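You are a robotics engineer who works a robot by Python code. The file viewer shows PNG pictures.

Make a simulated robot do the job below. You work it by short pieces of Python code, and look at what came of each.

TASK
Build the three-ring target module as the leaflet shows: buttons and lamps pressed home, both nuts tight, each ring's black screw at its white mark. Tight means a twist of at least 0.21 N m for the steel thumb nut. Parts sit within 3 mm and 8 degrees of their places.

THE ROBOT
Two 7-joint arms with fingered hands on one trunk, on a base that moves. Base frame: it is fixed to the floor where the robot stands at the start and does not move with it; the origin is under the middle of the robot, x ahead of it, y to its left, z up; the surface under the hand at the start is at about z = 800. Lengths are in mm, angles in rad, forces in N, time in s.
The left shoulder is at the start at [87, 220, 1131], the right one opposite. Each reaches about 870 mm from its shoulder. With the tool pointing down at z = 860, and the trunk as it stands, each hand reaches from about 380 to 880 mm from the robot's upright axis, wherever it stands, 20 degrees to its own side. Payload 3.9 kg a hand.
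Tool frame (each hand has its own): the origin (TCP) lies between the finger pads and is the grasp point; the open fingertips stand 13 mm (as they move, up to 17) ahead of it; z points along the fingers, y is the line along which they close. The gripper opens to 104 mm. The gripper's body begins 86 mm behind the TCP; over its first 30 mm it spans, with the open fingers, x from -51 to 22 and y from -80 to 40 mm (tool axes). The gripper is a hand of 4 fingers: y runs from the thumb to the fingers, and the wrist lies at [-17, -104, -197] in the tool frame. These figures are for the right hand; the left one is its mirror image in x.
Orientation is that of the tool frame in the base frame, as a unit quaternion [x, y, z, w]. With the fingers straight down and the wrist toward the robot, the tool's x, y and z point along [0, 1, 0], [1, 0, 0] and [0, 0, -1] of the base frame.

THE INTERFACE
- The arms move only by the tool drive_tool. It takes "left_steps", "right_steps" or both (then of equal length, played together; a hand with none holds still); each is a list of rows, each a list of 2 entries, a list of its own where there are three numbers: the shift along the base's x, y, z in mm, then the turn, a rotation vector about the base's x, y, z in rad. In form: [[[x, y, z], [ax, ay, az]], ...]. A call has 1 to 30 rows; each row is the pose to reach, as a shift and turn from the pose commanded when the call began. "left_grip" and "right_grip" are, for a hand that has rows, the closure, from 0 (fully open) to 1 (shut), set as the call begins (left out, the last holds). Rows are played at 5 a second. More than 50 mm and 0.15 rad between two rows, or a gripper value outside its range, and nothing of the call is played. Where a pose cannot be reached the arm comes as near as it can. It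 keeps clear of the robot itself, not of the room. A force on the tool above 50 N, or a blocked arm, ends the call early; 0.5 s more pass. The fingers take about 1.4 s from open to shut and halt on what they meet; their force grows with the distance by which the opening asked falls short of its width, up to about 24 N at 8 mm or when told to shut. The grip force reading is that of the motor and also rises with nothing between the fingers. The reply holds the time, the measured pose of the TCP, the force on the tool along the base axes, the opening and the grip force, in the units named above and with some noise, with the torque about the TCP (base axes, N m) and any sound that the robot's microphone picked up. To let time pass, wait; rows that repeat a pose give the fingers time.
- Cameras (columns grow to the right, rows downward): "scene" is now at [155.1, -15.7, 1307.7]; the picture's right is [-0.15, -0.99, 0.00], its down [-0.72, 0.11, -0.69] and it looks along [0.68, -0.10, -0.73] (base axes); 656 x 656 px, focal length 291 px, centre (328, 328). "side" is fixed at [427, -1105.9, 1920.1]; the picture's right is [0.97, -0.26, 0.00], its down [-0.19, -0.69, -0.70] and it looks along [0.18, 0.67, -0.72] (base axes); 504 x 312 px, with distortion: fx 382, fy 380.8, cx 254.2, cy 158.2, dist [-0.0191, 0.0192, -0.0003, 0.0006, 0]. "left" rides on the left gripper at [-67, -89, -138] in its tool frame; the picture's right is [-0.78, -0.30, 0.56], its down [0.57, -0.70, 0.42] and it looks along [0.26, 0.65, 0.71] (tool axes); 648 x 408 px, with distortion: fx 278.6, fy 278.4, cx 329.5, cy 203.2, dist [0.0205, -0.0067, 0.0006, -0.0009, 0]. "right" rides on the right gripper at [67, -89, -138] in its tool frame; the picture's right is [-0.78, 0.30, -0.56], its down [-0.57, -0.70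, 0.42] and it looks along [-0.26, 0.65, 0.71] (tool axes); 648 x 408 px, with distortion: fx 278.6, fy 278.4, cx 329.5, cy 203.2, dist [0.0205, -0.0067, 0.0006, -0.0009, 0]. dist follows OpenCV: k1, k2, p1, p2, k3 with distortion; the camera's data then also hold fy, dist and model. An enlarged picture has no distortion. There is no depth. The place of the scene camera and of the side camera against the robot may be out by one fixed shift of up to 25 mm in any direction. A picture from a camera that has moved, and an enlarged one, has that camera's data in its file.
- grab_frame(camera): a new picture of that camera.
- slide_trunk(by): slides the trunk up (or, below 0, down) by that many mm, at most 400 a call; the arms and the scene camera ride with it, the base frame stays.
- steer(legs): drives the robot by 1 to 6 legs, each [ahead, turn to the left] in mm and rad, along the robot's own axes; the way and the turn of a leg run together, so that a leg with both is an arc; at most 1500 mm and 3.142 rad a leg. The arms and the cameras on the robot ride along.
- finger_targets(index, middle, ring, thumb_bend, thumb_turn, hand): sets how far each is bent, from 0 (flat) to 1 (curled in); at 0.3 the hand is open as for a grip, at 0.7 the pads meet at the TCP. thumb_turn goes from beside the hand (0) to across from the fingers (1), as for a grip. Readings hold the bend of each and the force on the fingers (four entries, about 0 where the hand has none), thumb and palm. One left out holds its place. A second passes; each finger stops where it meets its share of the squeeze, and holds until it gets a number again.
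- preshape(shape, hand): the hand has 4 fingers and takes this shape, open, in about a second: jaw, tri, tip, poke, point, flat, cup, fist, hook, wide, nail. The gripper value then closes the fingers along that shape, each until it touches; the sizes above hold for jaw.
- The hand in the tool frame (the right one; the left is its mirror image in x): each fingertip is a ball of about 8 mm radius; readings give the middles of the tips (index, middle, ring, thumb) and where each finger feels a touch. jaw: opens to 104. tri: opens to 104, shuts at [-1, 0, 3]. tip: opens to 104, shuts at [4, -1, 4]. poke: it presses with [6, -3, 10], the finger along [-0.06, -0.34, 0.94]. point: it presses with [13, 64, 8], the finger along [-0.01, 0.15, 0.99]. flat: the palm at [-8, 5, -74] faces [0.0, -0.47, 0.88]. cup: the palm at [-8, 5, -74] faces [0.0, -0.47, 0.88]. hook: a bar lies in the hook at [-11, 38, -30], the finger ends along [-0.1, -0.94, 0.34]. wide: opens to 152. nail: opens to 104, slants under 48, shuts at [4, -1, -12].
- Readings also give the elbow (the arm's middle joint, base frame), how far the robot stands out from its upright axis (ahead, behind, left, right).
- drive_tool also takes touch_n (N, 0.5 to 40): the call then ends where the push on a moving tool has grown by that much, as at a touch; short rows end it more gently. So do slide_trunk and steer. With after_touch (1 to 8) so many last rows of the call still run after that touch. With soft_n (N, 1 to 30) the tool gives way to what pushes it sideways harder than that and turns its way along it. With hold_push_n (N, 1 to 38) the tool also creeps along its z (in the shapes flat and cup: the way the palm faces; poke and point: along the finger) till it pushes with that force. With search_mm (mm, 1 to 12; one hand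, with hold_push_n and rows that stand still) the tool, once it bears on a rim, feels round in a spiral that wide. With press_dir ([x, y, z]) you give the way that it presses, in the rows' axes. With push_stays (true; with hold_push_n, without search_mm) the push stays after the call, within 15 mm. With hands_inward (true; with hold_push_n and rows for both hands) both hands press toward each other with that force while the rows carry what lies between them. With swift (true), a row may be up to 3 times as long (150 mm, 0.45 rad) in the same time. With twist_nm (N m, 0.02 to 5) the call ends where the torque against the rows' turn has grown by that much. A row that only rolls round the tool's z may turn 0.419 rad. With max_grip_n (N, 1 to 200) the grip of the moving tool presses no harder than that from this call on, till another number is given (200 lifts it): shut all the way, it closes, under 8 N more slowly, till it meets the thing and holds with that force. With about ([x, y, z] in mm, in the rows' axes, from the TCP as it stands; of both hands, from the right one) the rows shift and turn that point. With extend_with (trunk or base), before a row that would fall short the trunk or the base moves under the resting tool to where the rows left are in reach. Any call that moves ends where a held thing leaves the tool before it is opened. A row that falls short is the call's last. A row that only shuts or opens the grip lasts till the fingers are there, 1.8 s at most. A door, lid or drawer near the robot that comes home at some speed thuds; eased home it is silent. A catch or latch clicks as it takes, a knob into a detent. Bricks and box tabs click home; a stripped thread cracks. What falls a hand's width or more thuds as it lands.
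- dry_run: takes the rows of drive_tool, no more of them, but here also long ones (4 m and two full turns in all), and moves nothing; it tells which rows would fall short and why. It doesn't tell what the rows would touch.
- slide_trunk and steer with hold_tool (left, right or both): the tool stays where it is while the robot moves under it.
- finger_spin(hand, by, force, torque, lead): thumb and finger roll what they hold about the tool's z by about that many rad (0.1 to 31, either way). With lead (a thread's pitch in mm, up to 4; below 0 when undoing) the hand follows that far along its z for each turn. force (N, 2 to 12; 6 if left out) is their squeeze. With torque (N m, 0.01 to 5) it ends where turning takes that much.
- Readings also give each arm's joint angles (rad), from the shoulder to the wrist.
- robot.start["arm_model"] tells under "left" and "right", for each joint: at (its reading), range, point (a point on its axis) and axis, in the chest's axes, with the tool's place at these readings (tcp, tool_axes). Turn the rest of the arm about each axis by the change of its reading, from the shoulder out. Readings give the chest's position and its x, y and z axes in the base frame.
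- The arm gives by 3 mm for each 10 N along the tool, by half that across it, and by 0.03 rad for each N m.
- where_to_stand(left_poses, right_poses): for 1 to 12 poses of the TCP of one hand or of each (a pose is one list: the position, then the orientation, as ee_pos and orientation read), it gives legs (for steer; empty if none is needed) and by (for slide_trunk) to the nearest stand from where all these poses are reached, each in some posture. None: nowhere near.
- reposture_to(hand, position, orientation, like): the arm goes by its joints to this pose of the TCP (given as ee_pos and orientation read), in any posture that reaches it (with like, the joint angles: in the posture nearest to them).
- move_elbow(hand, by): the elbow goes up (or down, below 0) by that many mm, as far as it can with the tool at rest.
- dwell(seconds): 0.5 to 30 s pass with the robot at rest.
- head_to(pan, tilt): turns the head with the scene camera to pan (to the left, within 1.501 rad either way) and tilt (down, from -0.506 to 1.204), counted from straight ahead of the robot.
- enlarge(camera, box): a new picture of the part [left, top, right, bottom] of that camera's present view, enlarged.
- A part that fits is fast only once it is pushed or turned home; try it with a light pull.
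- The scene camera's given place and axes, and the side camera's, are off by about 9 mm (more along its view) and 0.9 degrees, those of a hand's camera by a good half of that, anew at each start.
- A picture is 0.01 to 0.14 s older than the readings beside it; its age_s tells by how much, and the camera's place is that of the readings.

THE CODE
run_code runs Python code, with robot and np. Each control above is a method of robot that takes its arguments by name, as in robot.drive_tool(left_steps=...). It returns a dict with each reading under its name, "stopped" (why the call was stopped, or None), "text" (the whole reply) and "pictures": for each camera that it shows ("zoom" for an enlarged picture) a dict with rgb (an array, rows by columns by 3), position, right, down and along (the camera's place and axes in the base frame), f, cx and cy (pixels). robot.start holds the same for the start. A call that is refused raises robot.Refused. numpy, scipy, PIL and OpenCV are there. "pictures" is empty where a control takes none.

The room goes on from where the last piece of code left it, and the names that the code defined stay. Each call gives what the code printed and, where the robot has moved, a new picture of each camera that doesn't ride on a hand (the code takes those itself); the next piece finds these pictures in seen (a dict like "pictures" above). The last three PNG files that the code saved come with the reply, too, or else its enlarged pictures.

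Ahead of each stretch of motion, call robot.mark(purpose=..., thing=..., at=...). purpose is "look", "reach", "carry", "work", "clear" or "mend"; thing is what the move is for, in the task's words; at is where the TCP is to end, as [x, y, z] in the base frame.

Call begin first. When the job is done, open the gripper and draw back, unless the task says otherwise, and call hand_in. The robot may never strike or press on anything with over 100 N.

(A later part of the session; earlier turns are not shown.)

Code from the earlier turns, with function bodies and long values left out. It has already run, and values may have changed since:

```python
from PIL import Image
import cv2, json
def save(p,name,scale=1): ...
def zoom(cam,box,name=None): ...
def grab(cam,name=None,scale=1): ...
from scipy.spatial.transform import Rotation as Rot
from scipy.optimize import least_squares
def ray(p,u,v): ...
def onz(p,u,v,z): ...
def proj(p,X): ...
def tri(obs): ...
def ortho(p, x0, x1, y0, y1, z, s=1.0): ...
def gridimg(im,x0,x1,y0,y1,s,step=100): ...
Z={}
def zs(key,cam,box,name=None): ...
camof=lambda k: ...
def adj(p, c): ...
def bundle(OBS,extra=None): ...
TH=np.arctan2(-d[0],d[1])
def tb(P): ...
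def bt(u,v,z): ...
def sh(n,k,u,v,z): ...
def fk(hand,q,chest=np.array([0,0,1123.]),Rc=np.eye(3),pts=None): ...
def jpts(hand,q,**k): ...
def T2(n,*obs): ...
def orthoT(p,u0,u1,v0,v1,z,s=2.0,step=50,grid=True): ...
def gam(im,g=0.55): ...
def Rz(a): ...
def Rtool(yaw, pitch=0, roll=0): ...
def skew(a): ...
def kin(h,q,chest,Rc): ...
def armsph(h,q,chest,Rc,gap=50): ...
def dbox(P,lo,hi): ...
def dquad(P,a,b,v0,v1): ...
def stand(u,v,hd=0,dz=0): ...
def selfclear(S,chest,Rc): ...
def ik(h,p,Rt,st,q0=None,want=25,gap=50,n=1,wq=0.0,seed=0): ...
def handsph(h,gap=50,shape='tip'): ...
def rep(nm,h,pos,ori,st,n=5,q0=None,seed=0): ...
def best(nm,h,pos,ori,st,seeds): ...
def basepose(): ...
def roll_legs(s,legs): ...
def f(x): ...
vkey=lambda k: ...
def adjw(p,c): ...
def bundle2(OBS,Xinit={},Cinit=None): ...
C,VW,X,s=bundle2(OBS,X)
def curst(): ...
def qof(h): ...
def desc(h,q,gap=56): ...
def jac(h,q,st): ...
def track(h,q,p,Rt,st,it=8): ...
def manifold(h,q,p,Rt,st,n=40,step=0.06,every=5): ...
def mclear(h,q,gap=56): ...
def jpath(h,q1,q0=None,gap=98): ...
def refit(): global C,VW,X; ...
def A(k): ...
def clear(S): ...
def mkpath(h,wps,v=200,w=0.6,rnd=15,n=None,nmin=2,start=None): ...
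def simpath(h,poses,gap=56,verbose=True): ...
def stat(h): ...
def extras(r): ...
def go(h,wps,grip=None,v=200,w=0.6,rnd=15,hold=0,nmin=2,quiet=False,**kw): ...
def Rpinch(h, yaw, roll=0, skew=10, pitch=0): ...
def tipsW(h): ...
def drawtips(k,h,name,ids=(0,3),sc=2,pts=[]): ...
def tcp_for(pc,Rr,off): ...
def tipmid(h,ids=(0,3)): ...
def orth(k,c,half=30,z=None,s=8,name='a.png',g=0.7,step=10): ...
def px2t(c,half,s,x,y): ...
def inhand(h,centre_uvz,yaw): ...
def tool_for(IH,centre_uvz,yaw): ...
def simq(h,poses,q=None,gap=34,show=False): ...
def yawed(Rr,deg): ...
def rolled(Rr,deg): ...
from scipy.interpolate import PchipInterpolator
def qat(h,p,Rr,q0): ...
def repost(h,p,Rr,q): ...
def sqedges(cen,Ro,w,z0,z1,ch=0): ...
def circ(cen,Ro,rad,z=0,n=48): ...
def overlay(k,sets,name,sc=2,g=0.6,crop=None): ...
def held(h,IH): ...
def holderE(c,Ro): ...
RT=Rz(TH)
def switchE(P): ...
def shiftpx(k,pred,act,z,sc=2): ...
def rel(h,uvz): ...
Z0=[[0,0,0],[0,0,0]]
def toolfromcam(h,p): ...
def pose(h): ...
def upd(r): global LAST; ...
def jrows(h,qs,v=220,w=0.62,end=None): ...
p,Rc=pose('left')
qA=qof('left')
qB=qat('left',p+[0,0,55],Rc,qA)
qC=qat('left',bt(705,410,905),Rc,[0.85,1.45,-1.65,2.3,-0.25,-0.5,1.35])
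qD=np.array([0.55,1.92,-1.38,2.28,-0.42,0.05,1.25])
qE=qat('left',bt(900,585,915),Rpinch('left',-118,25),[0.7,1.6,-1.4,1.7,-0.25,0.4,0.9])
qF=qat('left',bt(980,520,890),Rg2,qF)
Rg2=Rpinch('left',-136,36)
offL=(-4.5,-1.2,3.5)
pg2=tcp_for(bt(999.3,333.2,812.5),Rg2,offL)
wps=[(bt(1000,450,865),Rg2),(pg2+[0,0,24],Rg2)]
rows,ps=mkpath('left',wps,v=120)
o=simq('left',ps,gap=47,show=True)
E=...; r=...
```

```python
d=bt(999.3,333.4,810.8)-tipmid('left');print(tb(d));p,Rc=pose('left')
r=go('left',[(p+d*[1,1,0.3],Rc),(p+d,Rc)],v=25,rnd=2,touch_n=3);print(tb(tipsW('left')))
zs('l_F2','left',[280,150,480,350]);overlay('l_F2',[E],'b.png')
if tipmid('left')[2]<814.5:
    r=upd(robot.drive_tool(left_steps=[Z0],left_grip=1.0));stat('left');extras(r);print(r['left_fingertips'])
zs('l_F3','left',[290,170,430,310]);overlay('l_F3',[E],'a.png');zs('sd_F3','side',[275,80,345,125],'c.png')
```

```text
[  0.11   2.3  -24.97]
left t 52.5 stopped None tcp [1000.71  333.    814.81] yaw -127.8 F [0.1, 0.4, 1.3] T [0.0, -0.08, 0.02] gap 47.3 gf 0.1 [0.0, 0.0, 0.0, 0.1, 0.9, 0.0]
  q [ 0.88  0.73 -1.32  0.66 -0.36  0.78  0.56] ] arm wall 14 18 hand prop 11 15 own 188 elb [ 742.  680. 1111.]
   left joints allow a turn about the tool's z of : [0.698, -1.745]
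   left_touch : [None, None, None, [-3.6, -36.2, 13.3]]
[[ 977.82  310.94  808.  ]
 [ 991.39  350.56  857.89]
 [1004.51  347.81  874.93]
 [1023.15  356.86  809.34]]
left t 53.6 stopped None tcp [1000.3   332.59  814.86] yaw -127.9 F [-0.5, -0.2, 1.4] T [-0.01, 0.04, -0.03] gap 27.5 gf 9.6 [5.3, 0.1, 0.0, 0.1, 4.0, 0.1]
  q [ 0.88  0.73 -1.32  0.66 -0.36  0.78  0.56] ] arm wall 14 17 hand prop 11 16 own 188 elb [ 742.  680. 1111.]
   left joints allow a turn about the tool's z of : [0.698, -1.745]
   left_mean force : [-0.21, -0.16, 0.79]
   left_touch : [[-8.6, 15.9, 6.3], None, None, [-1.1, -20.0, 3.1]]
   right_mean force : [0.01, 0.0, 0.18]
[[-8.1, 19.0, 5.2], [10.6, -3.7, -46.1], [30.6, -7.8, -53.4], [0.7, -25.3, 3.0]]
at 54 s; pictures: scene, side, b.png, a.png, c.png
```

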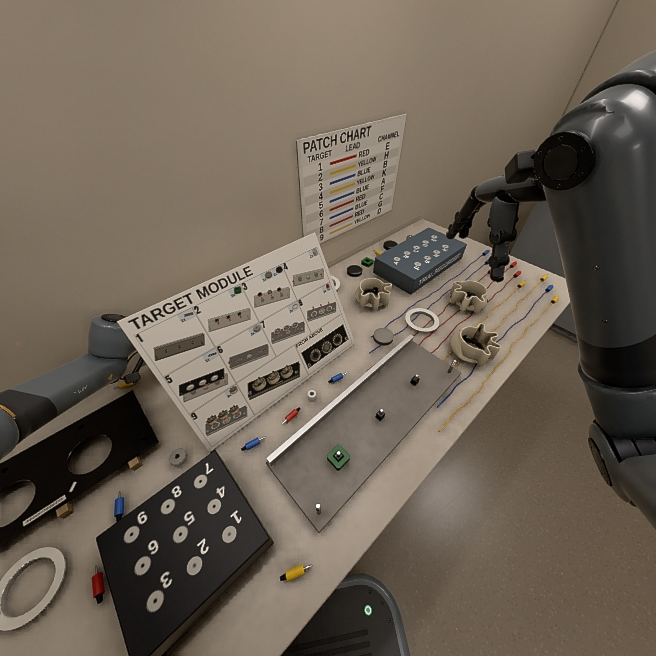

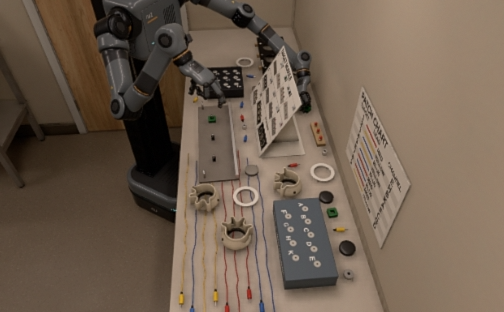

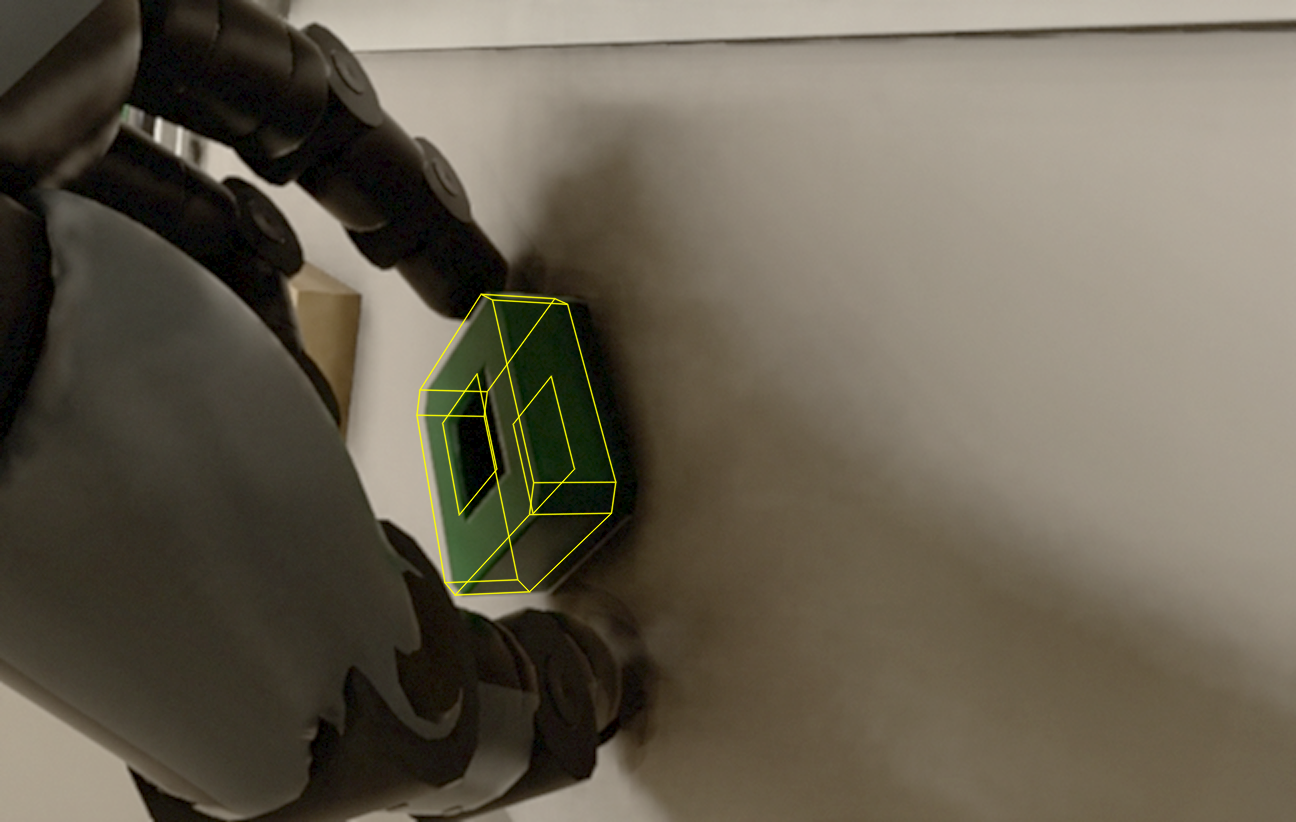

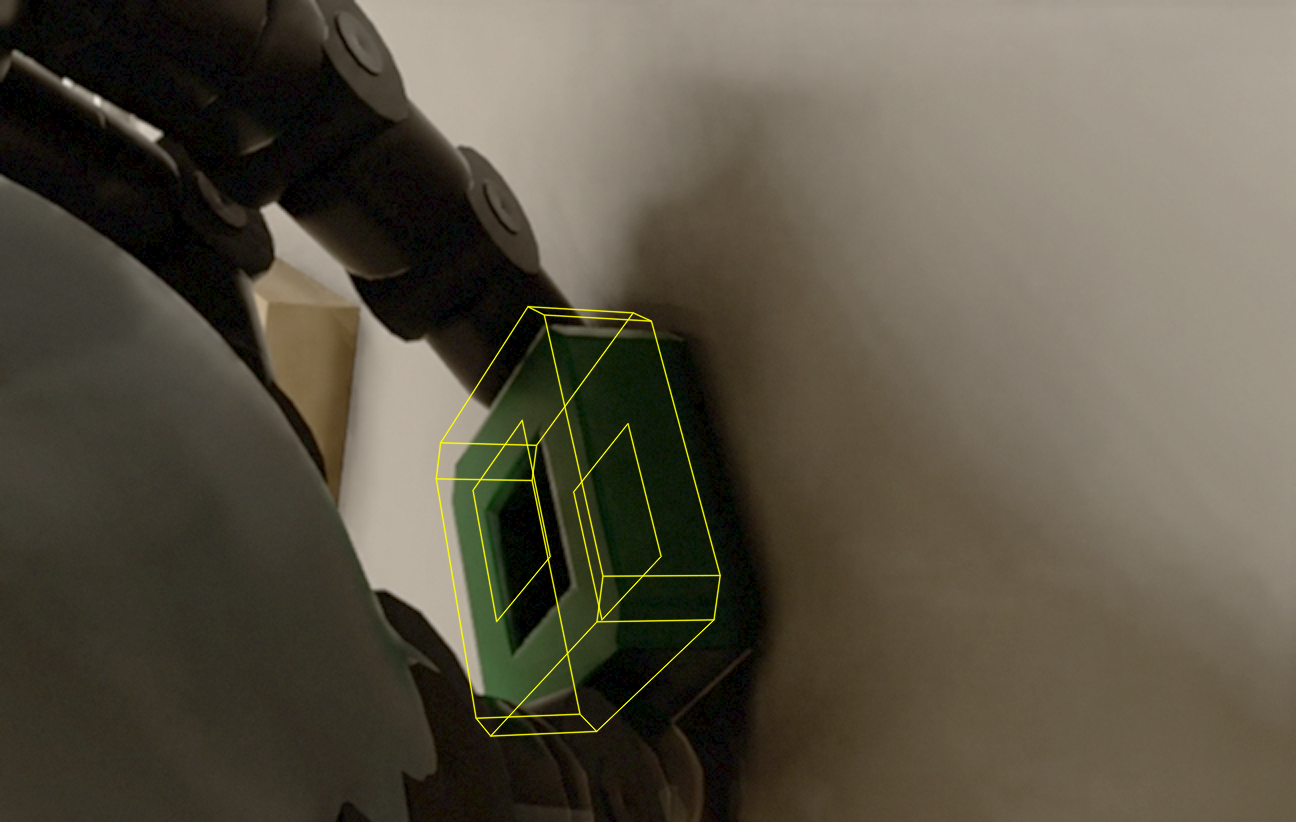

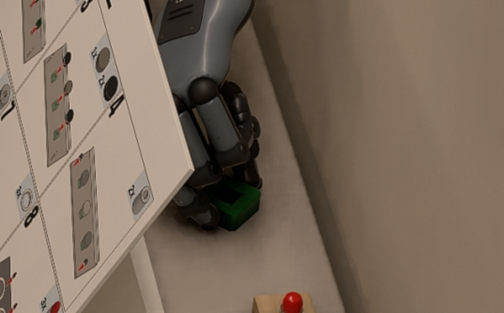

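```python
ZT=800.0
def holderE(c,Ro): return sqedges(c,Ro,34,0,-14,3)+sqedges(c,Ro,16.5,0,0)[:1]
def fitpts(k,model,uv,c0,Ro0,free,sc=2,prior=None):
    uv=(np.array(uv,float)+.5)/sc-.5;model=np.array(model,float)
    def mk(x):
        y=np.zeros(6);y[free]=x;return c0+bt(*y[:3]),RT@Rot.from_rotvec(np.radians(y[3:])).as_matrix()@RT.T@Ro0
    def f(x):
        c,Ro=mk(x);r=(proj(A(k),model@Ro.T+c)-uv).ravel()
        return r if prior is None else np.r_[r,x/np.array(prior)]
    s=least_squares(f,np.zeros(len(free)),loss='soft_l1');print('fit',s.x,'rms',np.sqrt(np.mean(s.fun**2)));return mk(s.x)
c0=bt(999.3,333.2,814);Ro0=Rz(TH+np.radians(-46))
M=np.array([(17,14,0),(14,17,0),(-14,17,0),(-17,14,0),(-17,-14,0),(-14,-17,0),(14,-17,0),(17,-14,0),(8.25,8.25,0),(-8.25,8.25,0),(-8.25,-8.25,0),(8.25,-8.25,0),(-17,14,-14),(-14,17,-14)],float)
print((proj(A('l_F3'),M@Ro0.T+c0)*2).round())
```

```text
[[479. 717.]
 [493. 735.]
 [600. 621.]
 [606. 575.]
 [547. 314.]
 [531. 306.]
 [443. 442.]
 [438. 478.]
 [498. 631.]
 [557. 559.]
 [526. 409.]
 [472. 487.]
 [742. 574.]
 [736. 618.]]
at 54 s; pictures: none, as the robot has not moved
```

```python
ids=[2,4,5,6,7,8,9,10,11,13]
uv=[(616,648),(565,335),(548,328),(456,465),(453,500),(512,658),(577,588),(541,434),(487,510),(752,650)]
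c,Ro=fitpts('l_F3',M[ids],uv,c0,Ro0,[0,1,2,5],prior=[2,2,1,3]);print(tb(c))
overlay('l_F3',[holderE(c,Ro)],'a.png')
p,Rc=pose('left');IH=(Rc.T@(c-p),Rc.T@Ro);print(IH[0])
pq,Rq=tool_for(IH,(562.5,167,880),0)
qA=qof('left');qB=qat('left',p+[0,0,35],Rc,qA);qB2=qat('left',bt(998,440,865),Rc,qB);qF=qat('left',bt(975,535,890),Rc,qB2)
qE=qat('left',bt(880,580,915),Rpinch('left',-118,25),[0.6,1.8,-1.3,1.9,-0.1,0.4,0.7])
qD=np.array([0.55,1.92,-1.38,2.28,-0.42,0.05,1.25])
qC=qat('left',bt(700,400,915),Rpinch('left',-92,20),[0.85,1.35,-1.6,2.3,-0.1,-0.6,1.15])
qG=qat('left',pq,Rq,[1.15,0.15,-1.8,1.7,0.1,-1.4,1.2])
rows,ps=jrows('left',[qA,qB,qB2,qF,qE,qD,qC,qG]);o=simq('left',ps,gap=34,show=True);print(len(rows),o)
print(robot.dry_run(left_steps=rows)['text'])
```

```text
fit [ 1.83  2.45 -0.88 -0.08] rms 0.8868383837247893
[1001.13  335.65  813.12]
[-1.83 -3.09  0.45]
[ 0.89  0.76 -1.32  0.72 -0.38  0.76  0.6 ] tcp [1002.  327.  832.] arm wall 14 18 hand prop 11 20 own 193 elb [ 747.  685. 1119.]
[ 0.89  0.88 -1.31  0.87 -0.4   0.74  0.64] tcp [1000.  344.  857.] arm wall 14 19 hand prop 11 24 own 208 elb [ 753.  715. 1136.]
[ 0.82  0.99 -1.27  0.97 -0.4   0.76  0.62] tcp [1001.  386.  861.] arm wall 14 18 hand prop 11 27 own 219 elb [ 749.  751. 1143.]
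[ 0.76  1.1  -1.23  1.06 -0.38  0.77  0.59] tcp [999. 428. 863.] arm wall 14 20 hand wall 0 30 own 230 elb [ 743.  783. 1151.]
[ 0.68  1.2  -1.19  1.15 -0.36  0.78  0.56] tcp [994. 469. 867.] arm wall 14 26 hand wall 0 36 own 240 elb [ 733.  814. 1162.]
[ 0.59  1.3  -1.15  1.23 -0.32  0.8   0.51] tcp [986. 510. 871.] arm wall 14 34 hand wall 0 44 own 249 elb [ 720.  843. 1174.]
[ 0.52  1.43 -1.1   1.36 -0.29  0.81  0.49] tcp [973. 536. 896.] arm wall 14 46 hand wall 0 57 own 258 elb [ 707.  869. 1199.]
[ 0.44  1.58 -1.05  1.56 -0.24  0.72  0.55] tcp [950. 552. 922.] arm wall 14 74 hand leaf 12 77 own 265 elb [ 690.  893. 1233.]
[ 0.35  1.7  -1.02  1.72 -0.17  0.59  0.59] tcp [926. 566. 925.] arm wall 14 105 hand leaf 12 73 own 267 elb [ 675.  907. 1261.]
[ 0.28  1.79 -1.01  1.86 -0.1   0.46  0.62] tcp [901. 578. 920.] arm wall 14 136 hand leaf 12 73 own 267 elb [ 664.  914. 1283.]
[ 0.24  1.85 -1.02  2.01 -0.08  0.34  0.69] tcp [863. 577. 912.] arm leaf 15 158 hand leaf 12 66 own 265 elb [ 656.  916. 1300.]
[ 0.26  1.88 -1.06  2.11 -0.19  0.26  0.89] tcp [825. 570. 908.] arm leaf 15 153 hand leaf 15 56 own 263 elb [ 653.  916. 1308.]
[ 0.28  1.9  -1.08  2.18 -0.32  0.18  1.1 ] tcp [797. 562. 908.] arm leaf 15 152 hand leaf 15 51 own 228 elb [ 651.  916. 1314.]
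[ 0.29  1.92 -1.1   2.27 -0.46  0.05  1.31] tcp [775. 550. 911.] arm leaf 15 155 hand leaf 15 49 own 190 elb [ 650.  916. 1317.]
[ 1.27  1.84 -2.12  2.3  -0.62 -0.15  1.49] tcp [773. 518. 916.] arm leaf 15 143 hand leaf 15 33 own 164 elb [ 670.  901. 1314.]
[ 1.34  1.71 -2.19  2.36 -0.47 -0.39  1.44] tcp [765. 480. 918.] arm leaf 15 131 hand leaf 15 34 own 142 elb [ 699.  875. 1306.]
[ 1.39  1.54 -2.21  2.4  -0.3  -0.6   1.4 ] tcp [744. 445. 916.] arm leaf 15 132 hand leaf 15 49 own 127 elb [ 729.  838. 1297.]
[ 1.44  1.37 -2.21  2.43 -0.16 -0.78  1.37] tcp [716. 415. 914.] arm box 12 147 hand box 10 63 own 118 elb [ 753.  793. 1291.]
[ 1.47  1.21 -2.18  2.44 -0.06 -0.9   1.38] tcp [687. 385. 915.] arm box 12 150 hand box 10 74 own 112 elb [ 769.  748. 1284.]
[ 1.48  1.01 -2.13  2.38  0.04 -1.03  1.39] tcp [667. 349. 909.] arm box 12 145 hand rail 13 80 own 108 elb [ 777.  690. 1272.]
[ 1.49  0.81 -2.08  2.28  0.14 -1.13  1.39] tcp [653. 312. 897.] arm box 12 133 hand rail 13 68 own 114 elb [ 774.  633. 1257.]
[ 1.49  0.62 -2.04  2.16  0.21 -1.22  1.39] tcp [638. 274. 888.] arm box 12 122 hand rail 13 58 own 117 elb [ 760.  584. 1242.]
[ 1.48  0.46 -2.    2.03  0.27 -1.29  1.39] tcp [620. 237. 882.] arm box 12 120 hand rail 13 58 own 116 elb [ 740.  543. 1226.]
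[ 1.47  0.31 -1.97  1.91  0.31 -1.35  1.39] tcp [597. 202. 880.] arm box 12 132 hand rail 13 69 own 111 elb [ 716.  509. 1212.]
[ 1.47  0.19 -1.95  1.81  0.33 -1.39  1.39] tcp [576. 176. 881.] arm table 12 145 hand rail 10 85 own 104 elb [ 694.  486. 1201.]
[ 1.47  0.14 -1.93  1.76  0.33 -1.41  1.4 ] tcp [564. 164. 882.] arm table 12 143 hand rail 10 95 own 99 elb [ 683.  475. 1197.]
26 {'q': array([ 1.47,  0.14, -1.93,  1.76,  0.33, -1.41,  1.4 ]), 'emax': np.float64(4.9), 'clear': 18, 'own': 99, 'dq': np.float64(1.02)}
every row is in reach
left fingertips at the last pose, as now bent (base frame): [[580.0, 58.0, 876.0], [566.0, 85.0, 926.0], [576.0, 91.0, 943.0], [585.0, 103.0, 878.0]]
at 54 s; pictures: scene, side, a.png
```

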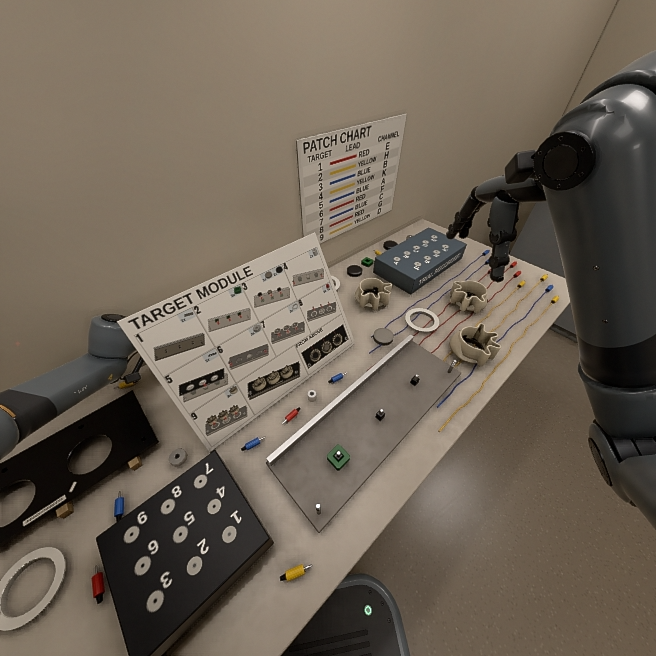

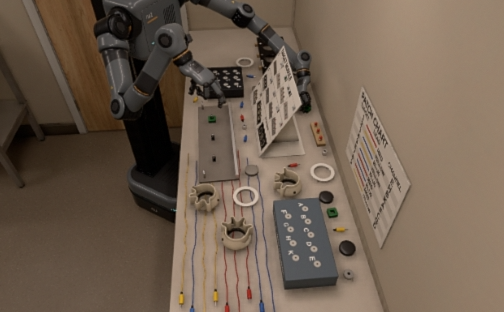

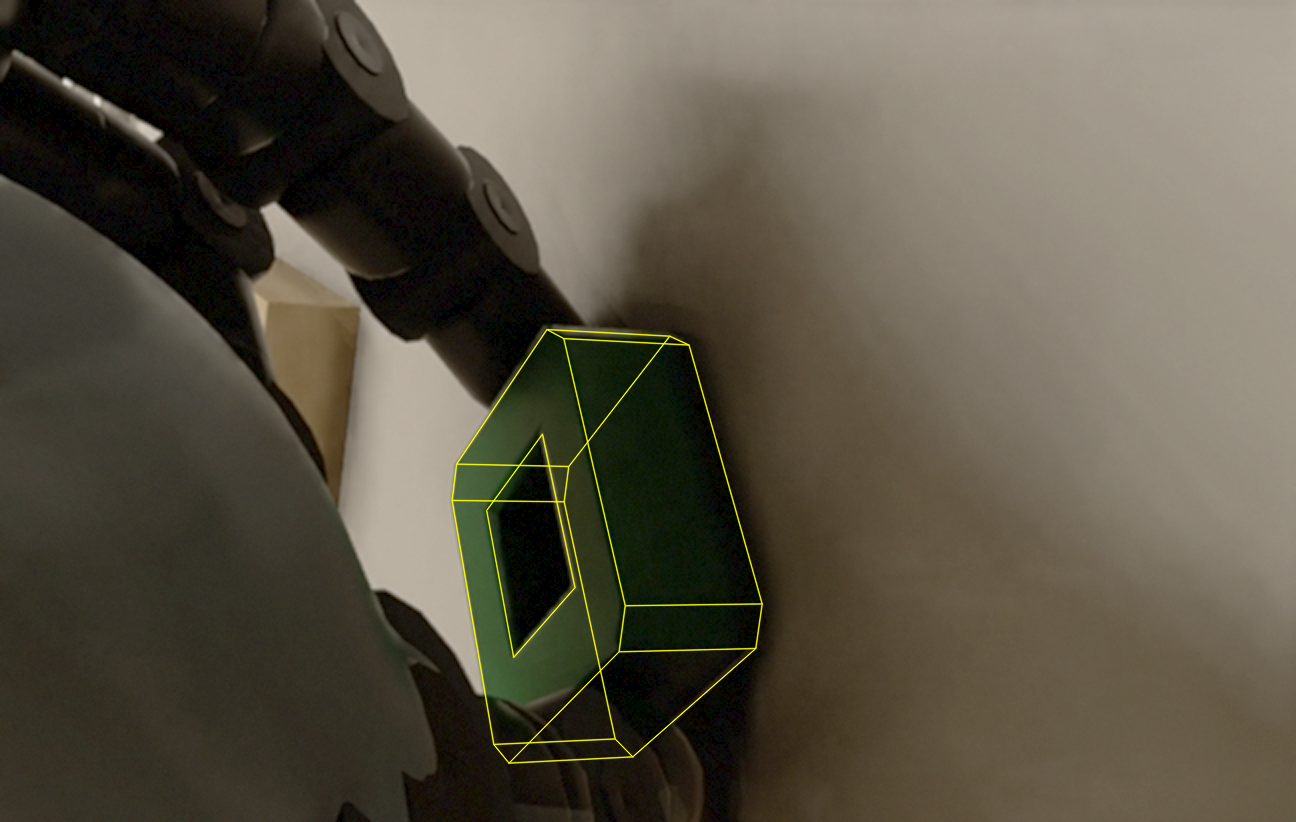

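```python
qE=qat('left',bt(880,580,915),Rpinch('left',-118,25),[0.3,1.8,-1.02,1.9,-0.1,0.4,0.7])
qD=np.array([0.32,1.9,-1.12,2.27,-0.25,0.03,1.05])
qC=qat('left',bt(700,400,915),Rpinch('left',-92,20),[0.65,1.3,-1.4,2.35,-0.1,-0.7,1.0])
qG=qat('left',pq,Rq,[1.05,0.2,-1.7,1.75,0.1,-1.45,1.1])
rows,ps=jrows('left',[qA,qB,qB2,qF,qE,qD,qC,qG]);o=simq('left',ps,gap=34);print(len(rows),o)
dr=robot.dry_run(left_steps=rows)['text'];print(dr)
if o['dq']<0.45 and o['clear']>=15 and dr.startswith('every'):
    robot.mark(purpose='carry',thing='green holder',at=[float(a) for a in bt(564,164,828)])
    r=upd(robot.drive_tool(left_steps=rows));stat('left');extras(r)
    zs('l_G1','left',[290,130,490,330]);zs('r_G1','right',[0,290,130,408]);zs('sd_G1','side',[180,105,250,155])
    P2=X['pin2']+bt(2.5,-1,1)
    for k,nm in(('l_G1','a.png'),('r_G1','b.png'),('sd_G1','c.png')): overlay(k,[holderE(*held('left',IH)),switchE(P2)],nm)
```

```text
25 {'q': array([ 0.84,  0.13, -1.54,  1.67, -0.15, -1.48,  0.84]), 'emax': np.float64(0.0), 'clear': 18, 'own': 83, 'dq': np.float64(0.24)}
every row is in reach
left fingertips at the last pose, as now bent (base frame): [[580.0, 58.0, 876.0], [566.0, 85.0, 926.0], [576.0, 91.0, 943.0], [585.0, 103.0, 878.0]]
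left t 59.1 stopped None tcp [563.3  169.72 880.53] yaw -81.9 F [-0.1, 0.0, -0.7] T [-0.01, 0.02, 0.0] gap 28.0 gf 6.2 [6.5, 0.1, 0.0, 0.0, 6.5, 0.0]
  q [ 0.78  0.13 -1.51  1.67 -0.2  -1.47  0.79] rm box 5 101 hand rail 13 96 own 83 elb [ 638.  565. 1033.]
   left joints allow a turn about the tool's z of : [2.269, -0.698]
   left_touch : [[-8.6, 14.3, 4.2], None, None, [-0.8, -19.9, 3.4]]
at 59 s; pictures: scene, side, a.png, b.png, c.png
```

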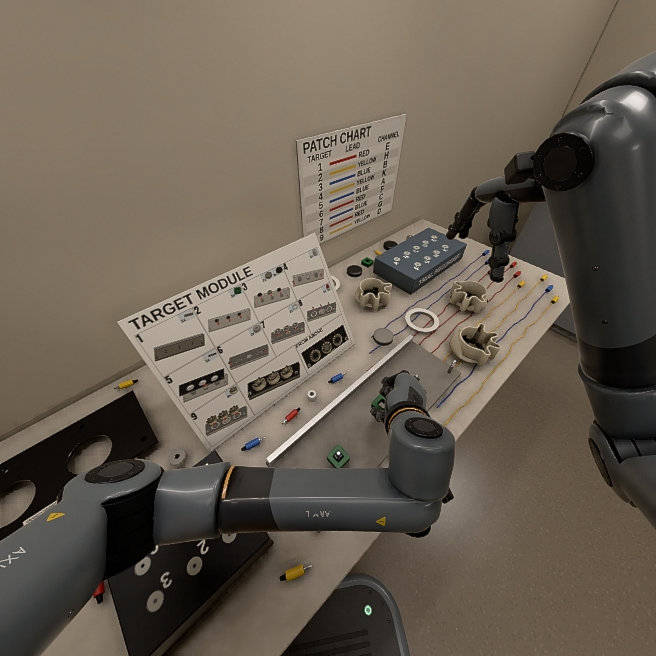

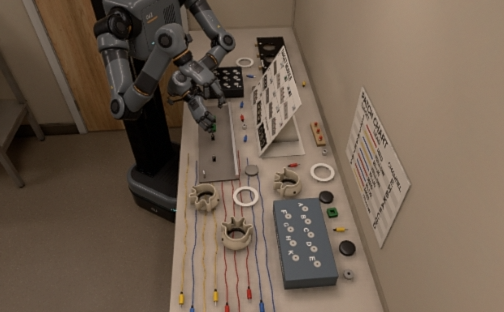

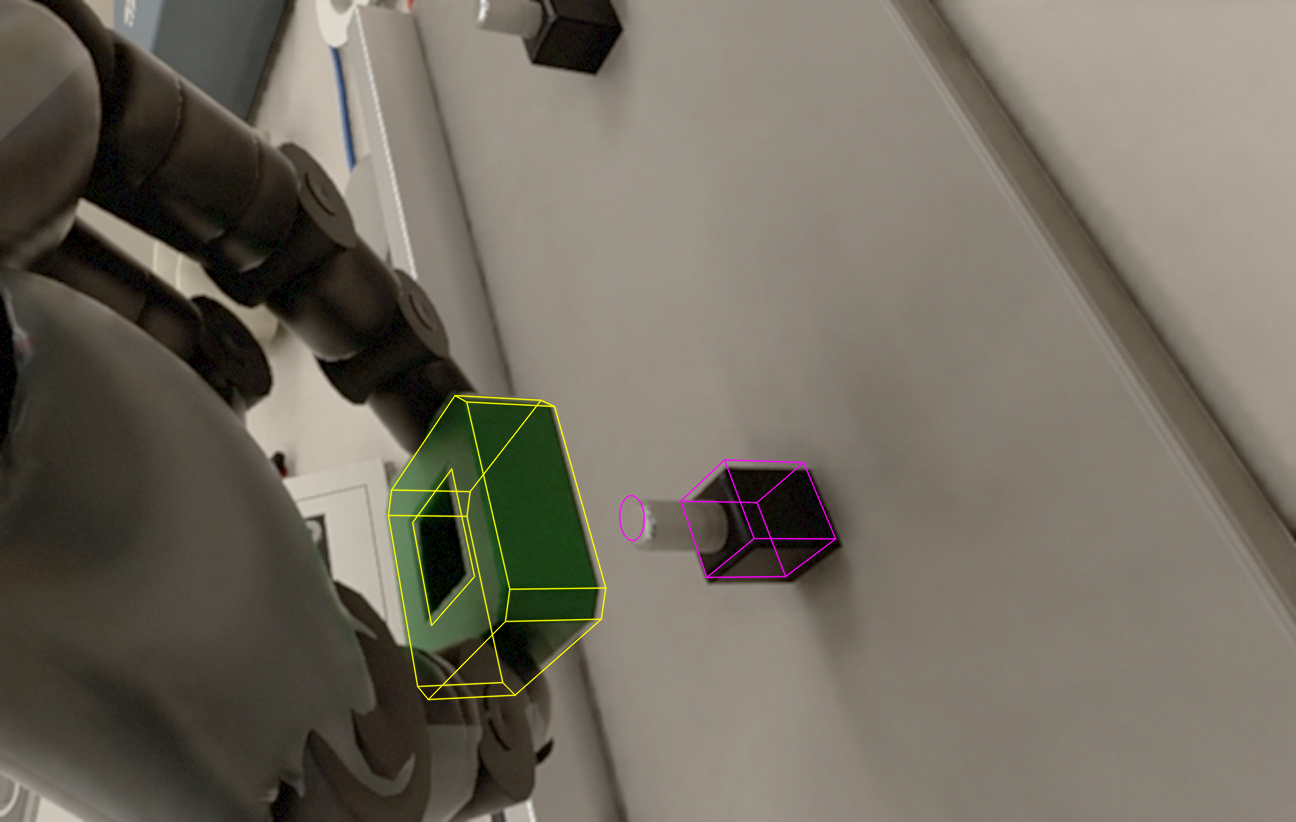

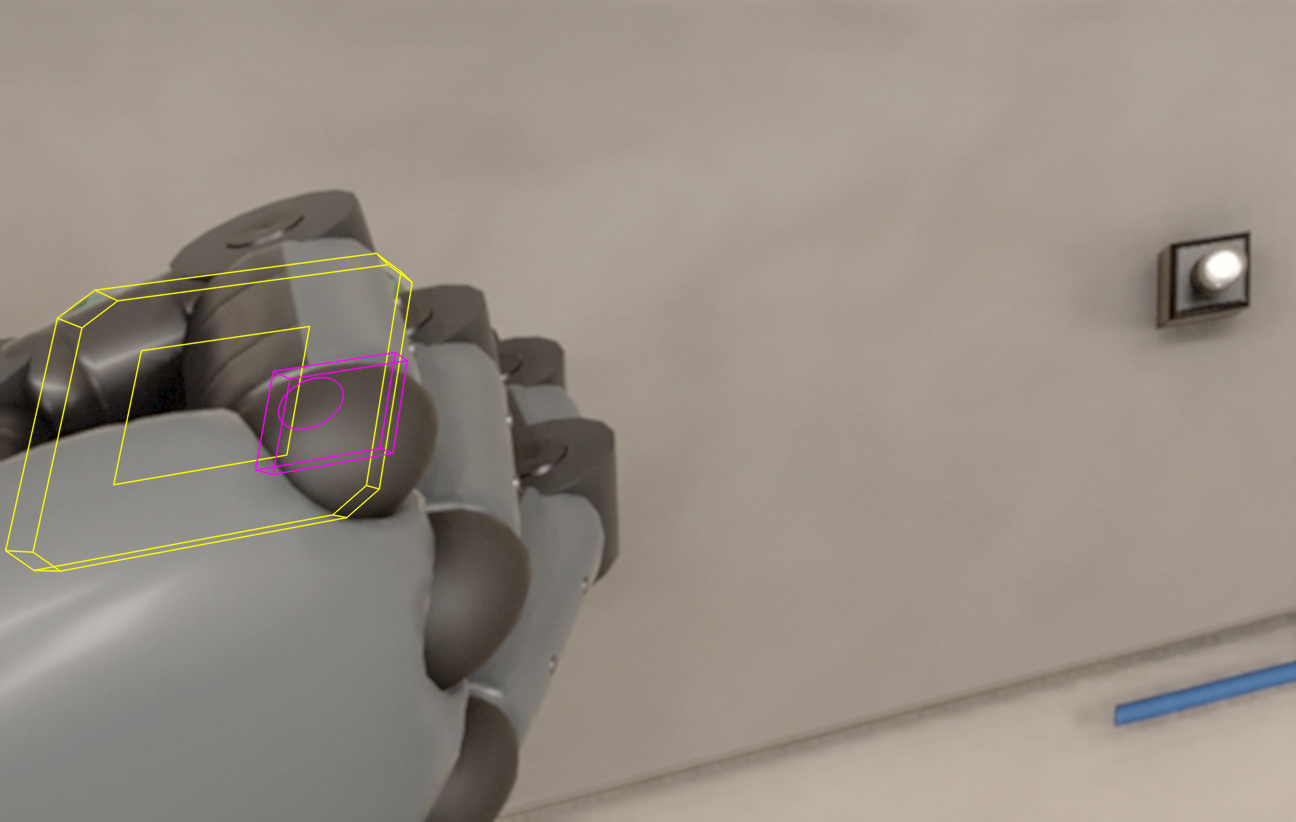

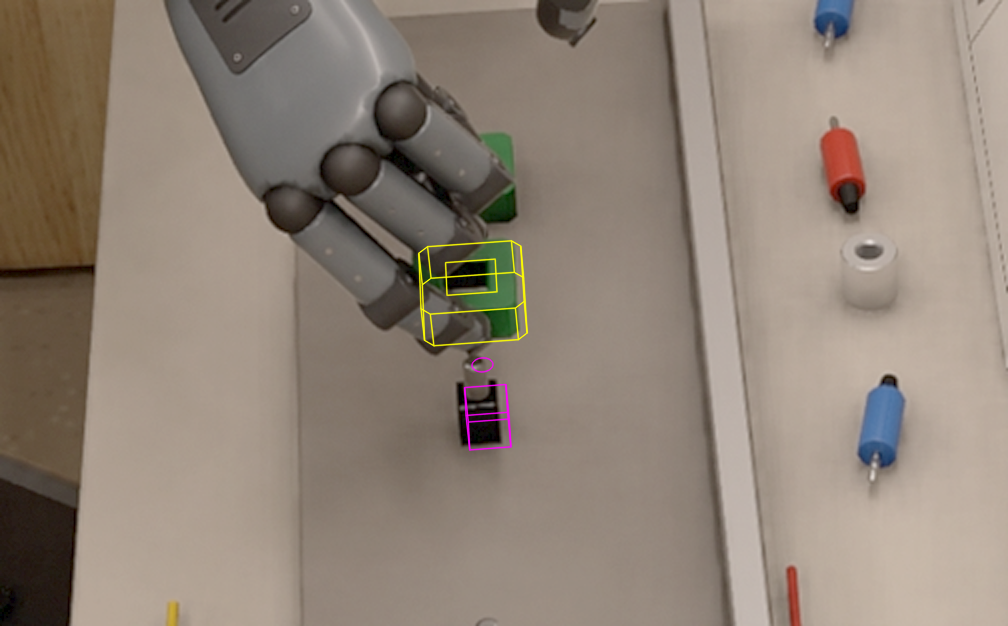

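```python
Mc=np.array([(-7,7,-32),(-7,-7,-32),(7,7,-32),(7,7,-16),(-7,-7,-16),(0,0,0)],float)
print((proj(A('l_G1'),Mc@RT.T+P2)*2).round())
P2f,_=fitpts('l_G1',Mc,[(841,545),(812,469),(790,583),(706,583),(729,466),(640,526)],P2,RT,[0,1,2],prior=[1.5,1.5,1.5]);print(tb(P2f))
pt,Rt_=tool_for(IH,tb(P2f)+[0,0,1.5],0.0);print(tb(held('left',IH)[0]))
r=go('left',[(pt+[0,0,20],Rt_),(pt,Rt_)],v=25,rnd=3,touch_n=3)
zs('l_G2','left',[290,170,430,310]);zs('sd_G2','side',[185,115,245,155])
for k,nm in(('l_G2','a.png'),('sd_G2','c.png')): overlay(k,[holderE(*held('left',IH)),switchE(P2f)],nm)
Image.fromarray(gam(cv2.resize(Z['l_G2']['rgb'],None,fx=2,fy=2,interpolation=cv2.INTER_CUBIC))).save('b.png');print(tb(held('left',IH)[0]))
```

```text
[[835. 538.]
 [803. 462.]
 [785. 576.]
 [706. 576.]
 [724. 459.]
 [631. 517.]]
fit [ 0.19  1.13 -0.78] rms 1.025838249635969
[562.8  167.98 843.67]
[561.68 172.44 878.79]
left t 61.3 stopped stopped in row 9 (left hand): the force on the tool changed by as much as was asked; the commanded pose now lies on the row's line, as far along as the tool got tcp [565.58 160.65 857.33] yaw -81.9 F [1.0, 0.5, 0.3] T [-0.01, 0.0, -0.02] gap 29.6 gf 8.8 [7.9, 0.1, 0.1, 0.0, 8.3, 0.1]
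  q [ 0.77  0.11 -1.53  1.58 -0.22 -1.41  0.82] rm box 6 88 hand rail 13 82 own 83 elb [ 630.  562. 1030.]
   left joints allow a turn about the tool's z of : [2.269, -0.698]
   stopped in row 9 (left hand) : the force on the tool changed by as much as was asked; the commanded pose now lies on the row's line, as far along as the tool got
   left_touch : [[-7.5, 14.2, 4.7], None, None, [0.1, -18.4, 1.2]]
[563.96 163.36 855.57]
at 61 s; pictures: scene, side, a.png, c.png, b.png
```

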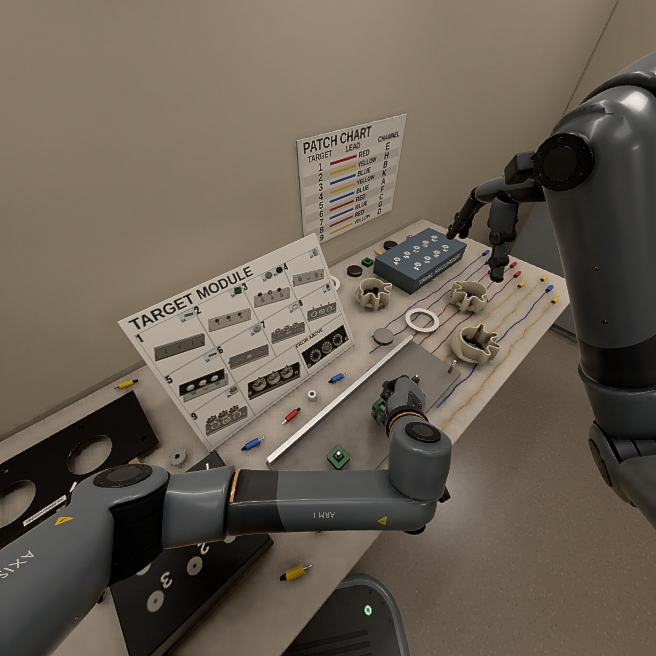

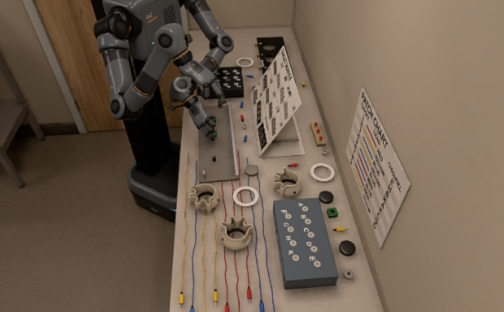

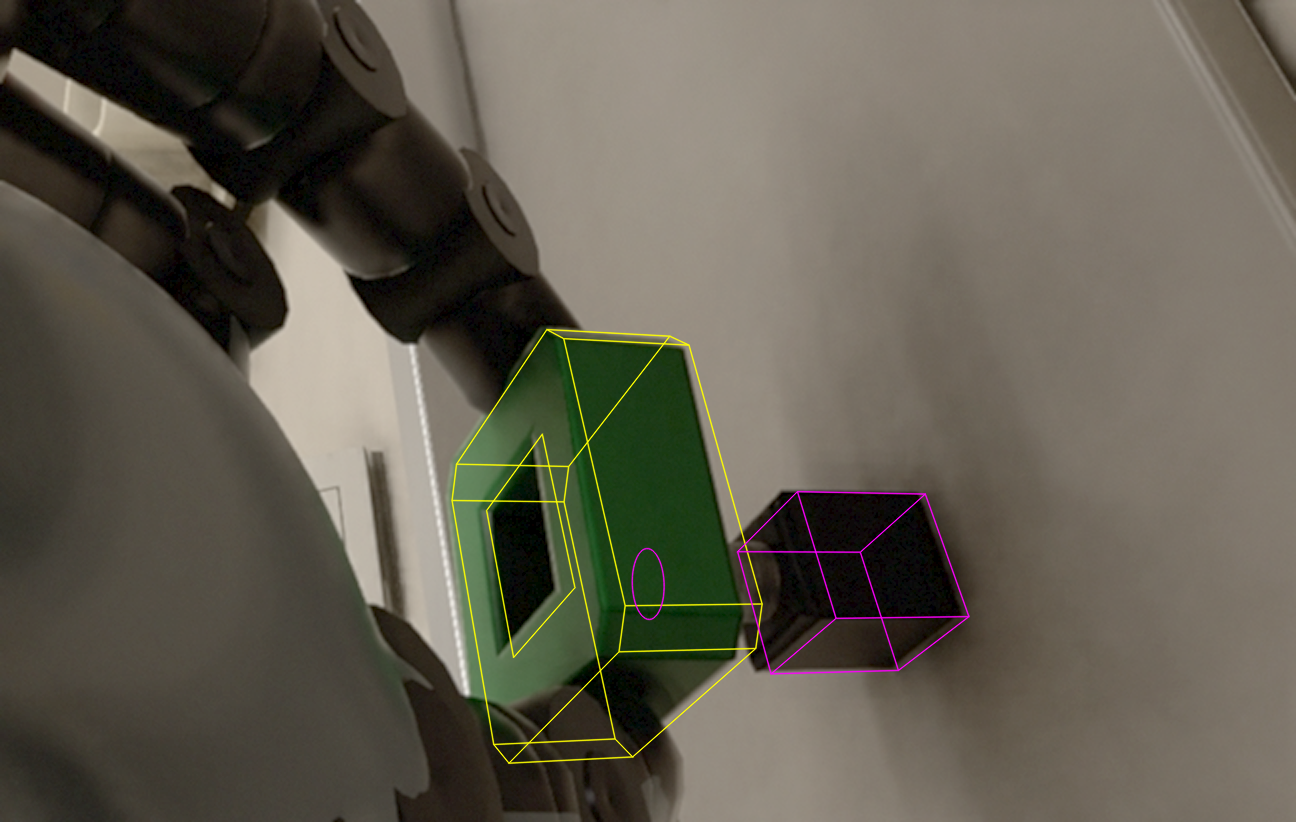

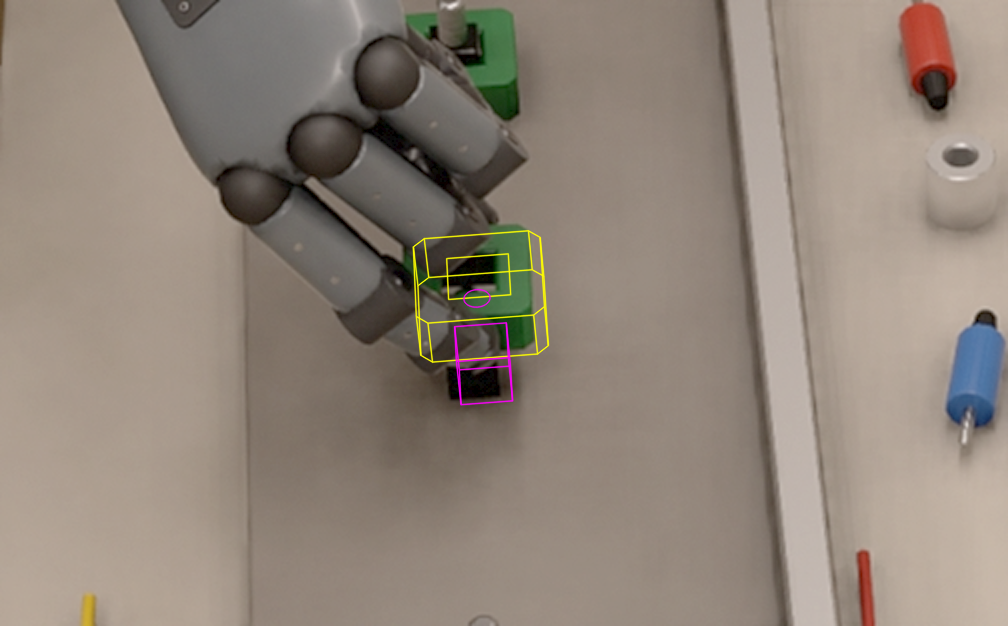

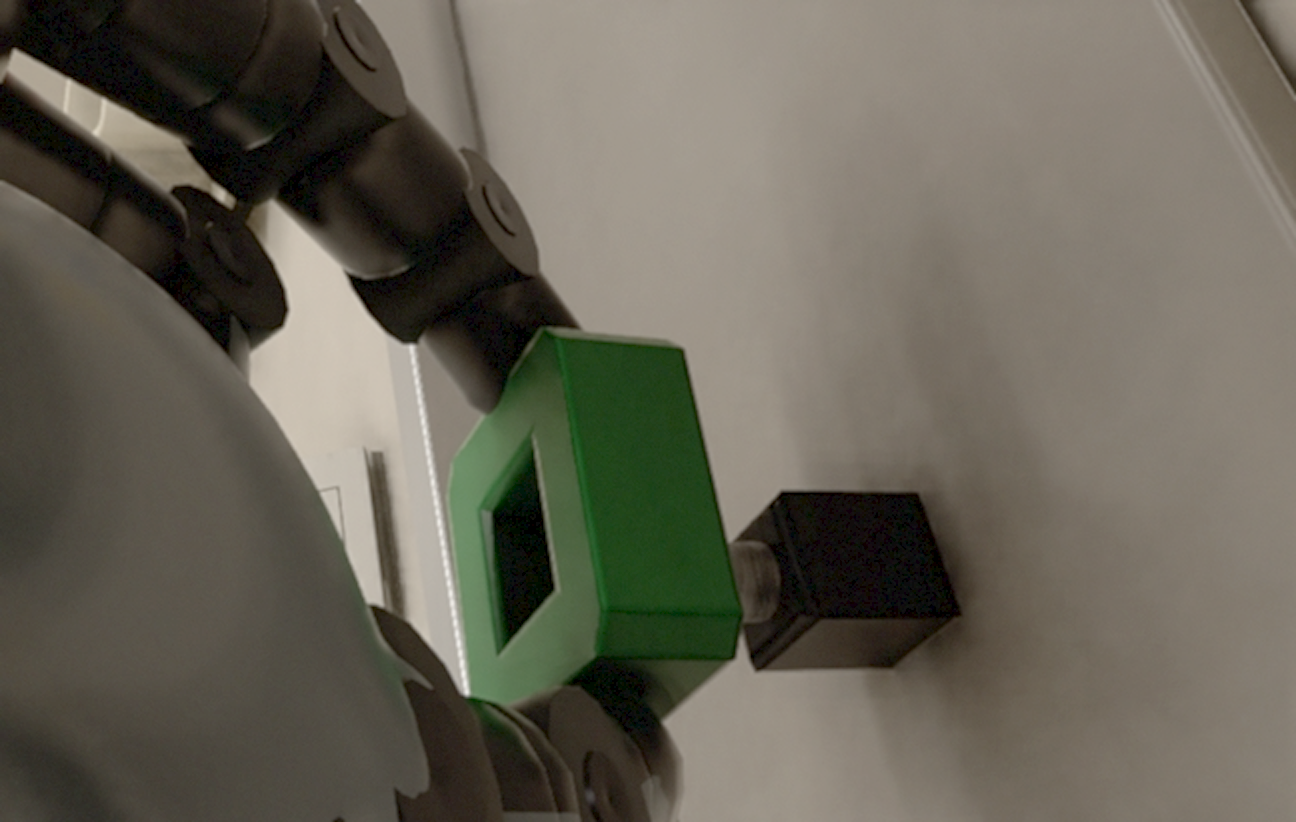

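```python
TK=13.0
Mh=np.array([(-17,-14,0),(-14,-17,0),(14,-17,0),(17,-14,0),(-17,14,0),(-14,17,0),(-17,14,-TK),(-14,17,-TK),(-17,-14,-TK),(8.25,8.25,0),(-8.25,8.25,0),(-8.25,-8.25,0),(8.25,-8.25,0)],float)
uv=[(561,340),(545,330),(455,460),(450,490),(606,612),(596,657),(742,616),(735,657),(682,349),(500,657),(556,591),(534,434),(482,511)]
c,Ro=fitpts('l_G2',Mh,uv,*held('left',IH),[0,1,2,3,4,5],prior=[1,1,1,10,10,10])
Mc=np.array([(-7,7,-32),(-7,-7,-32),(7,7,-32),(7,7,-16),(-7,-7,-16),(-7,7,-16)],float)
P2g,_=fitpts('l_G2',Mc,[(960,613),(917,493),(893,666),(756,669),(781,492),(815,616)],P2f,RT,[0,1,2],prior=[1,1,1]);print(tb(c),tb(P2g),np.degrees(Rot.from_matrix(RT.T@Ro).as_rotvec()))
def holderE(c,Ro): return sqedges(c,Ro,34,0,-TK,3)+sqedges(c,Ro,16.5,0,0)[:1]
overlay('l_G2',[holderE(c,Ro),switchE(P2g)],'a.png')
```

```text
fit [-0.46  0.27  1.22  2.53  0.51 -1.32] rms 1.0872419286013064
fit [ 0.14 -0.33  1.22] rms 1.7644798069354222
[563.49 163.63 856.79] [562.94 167.66 844.89] [ 2.22  0.26 -1.38]
at 61 s; pictures: a.png
```

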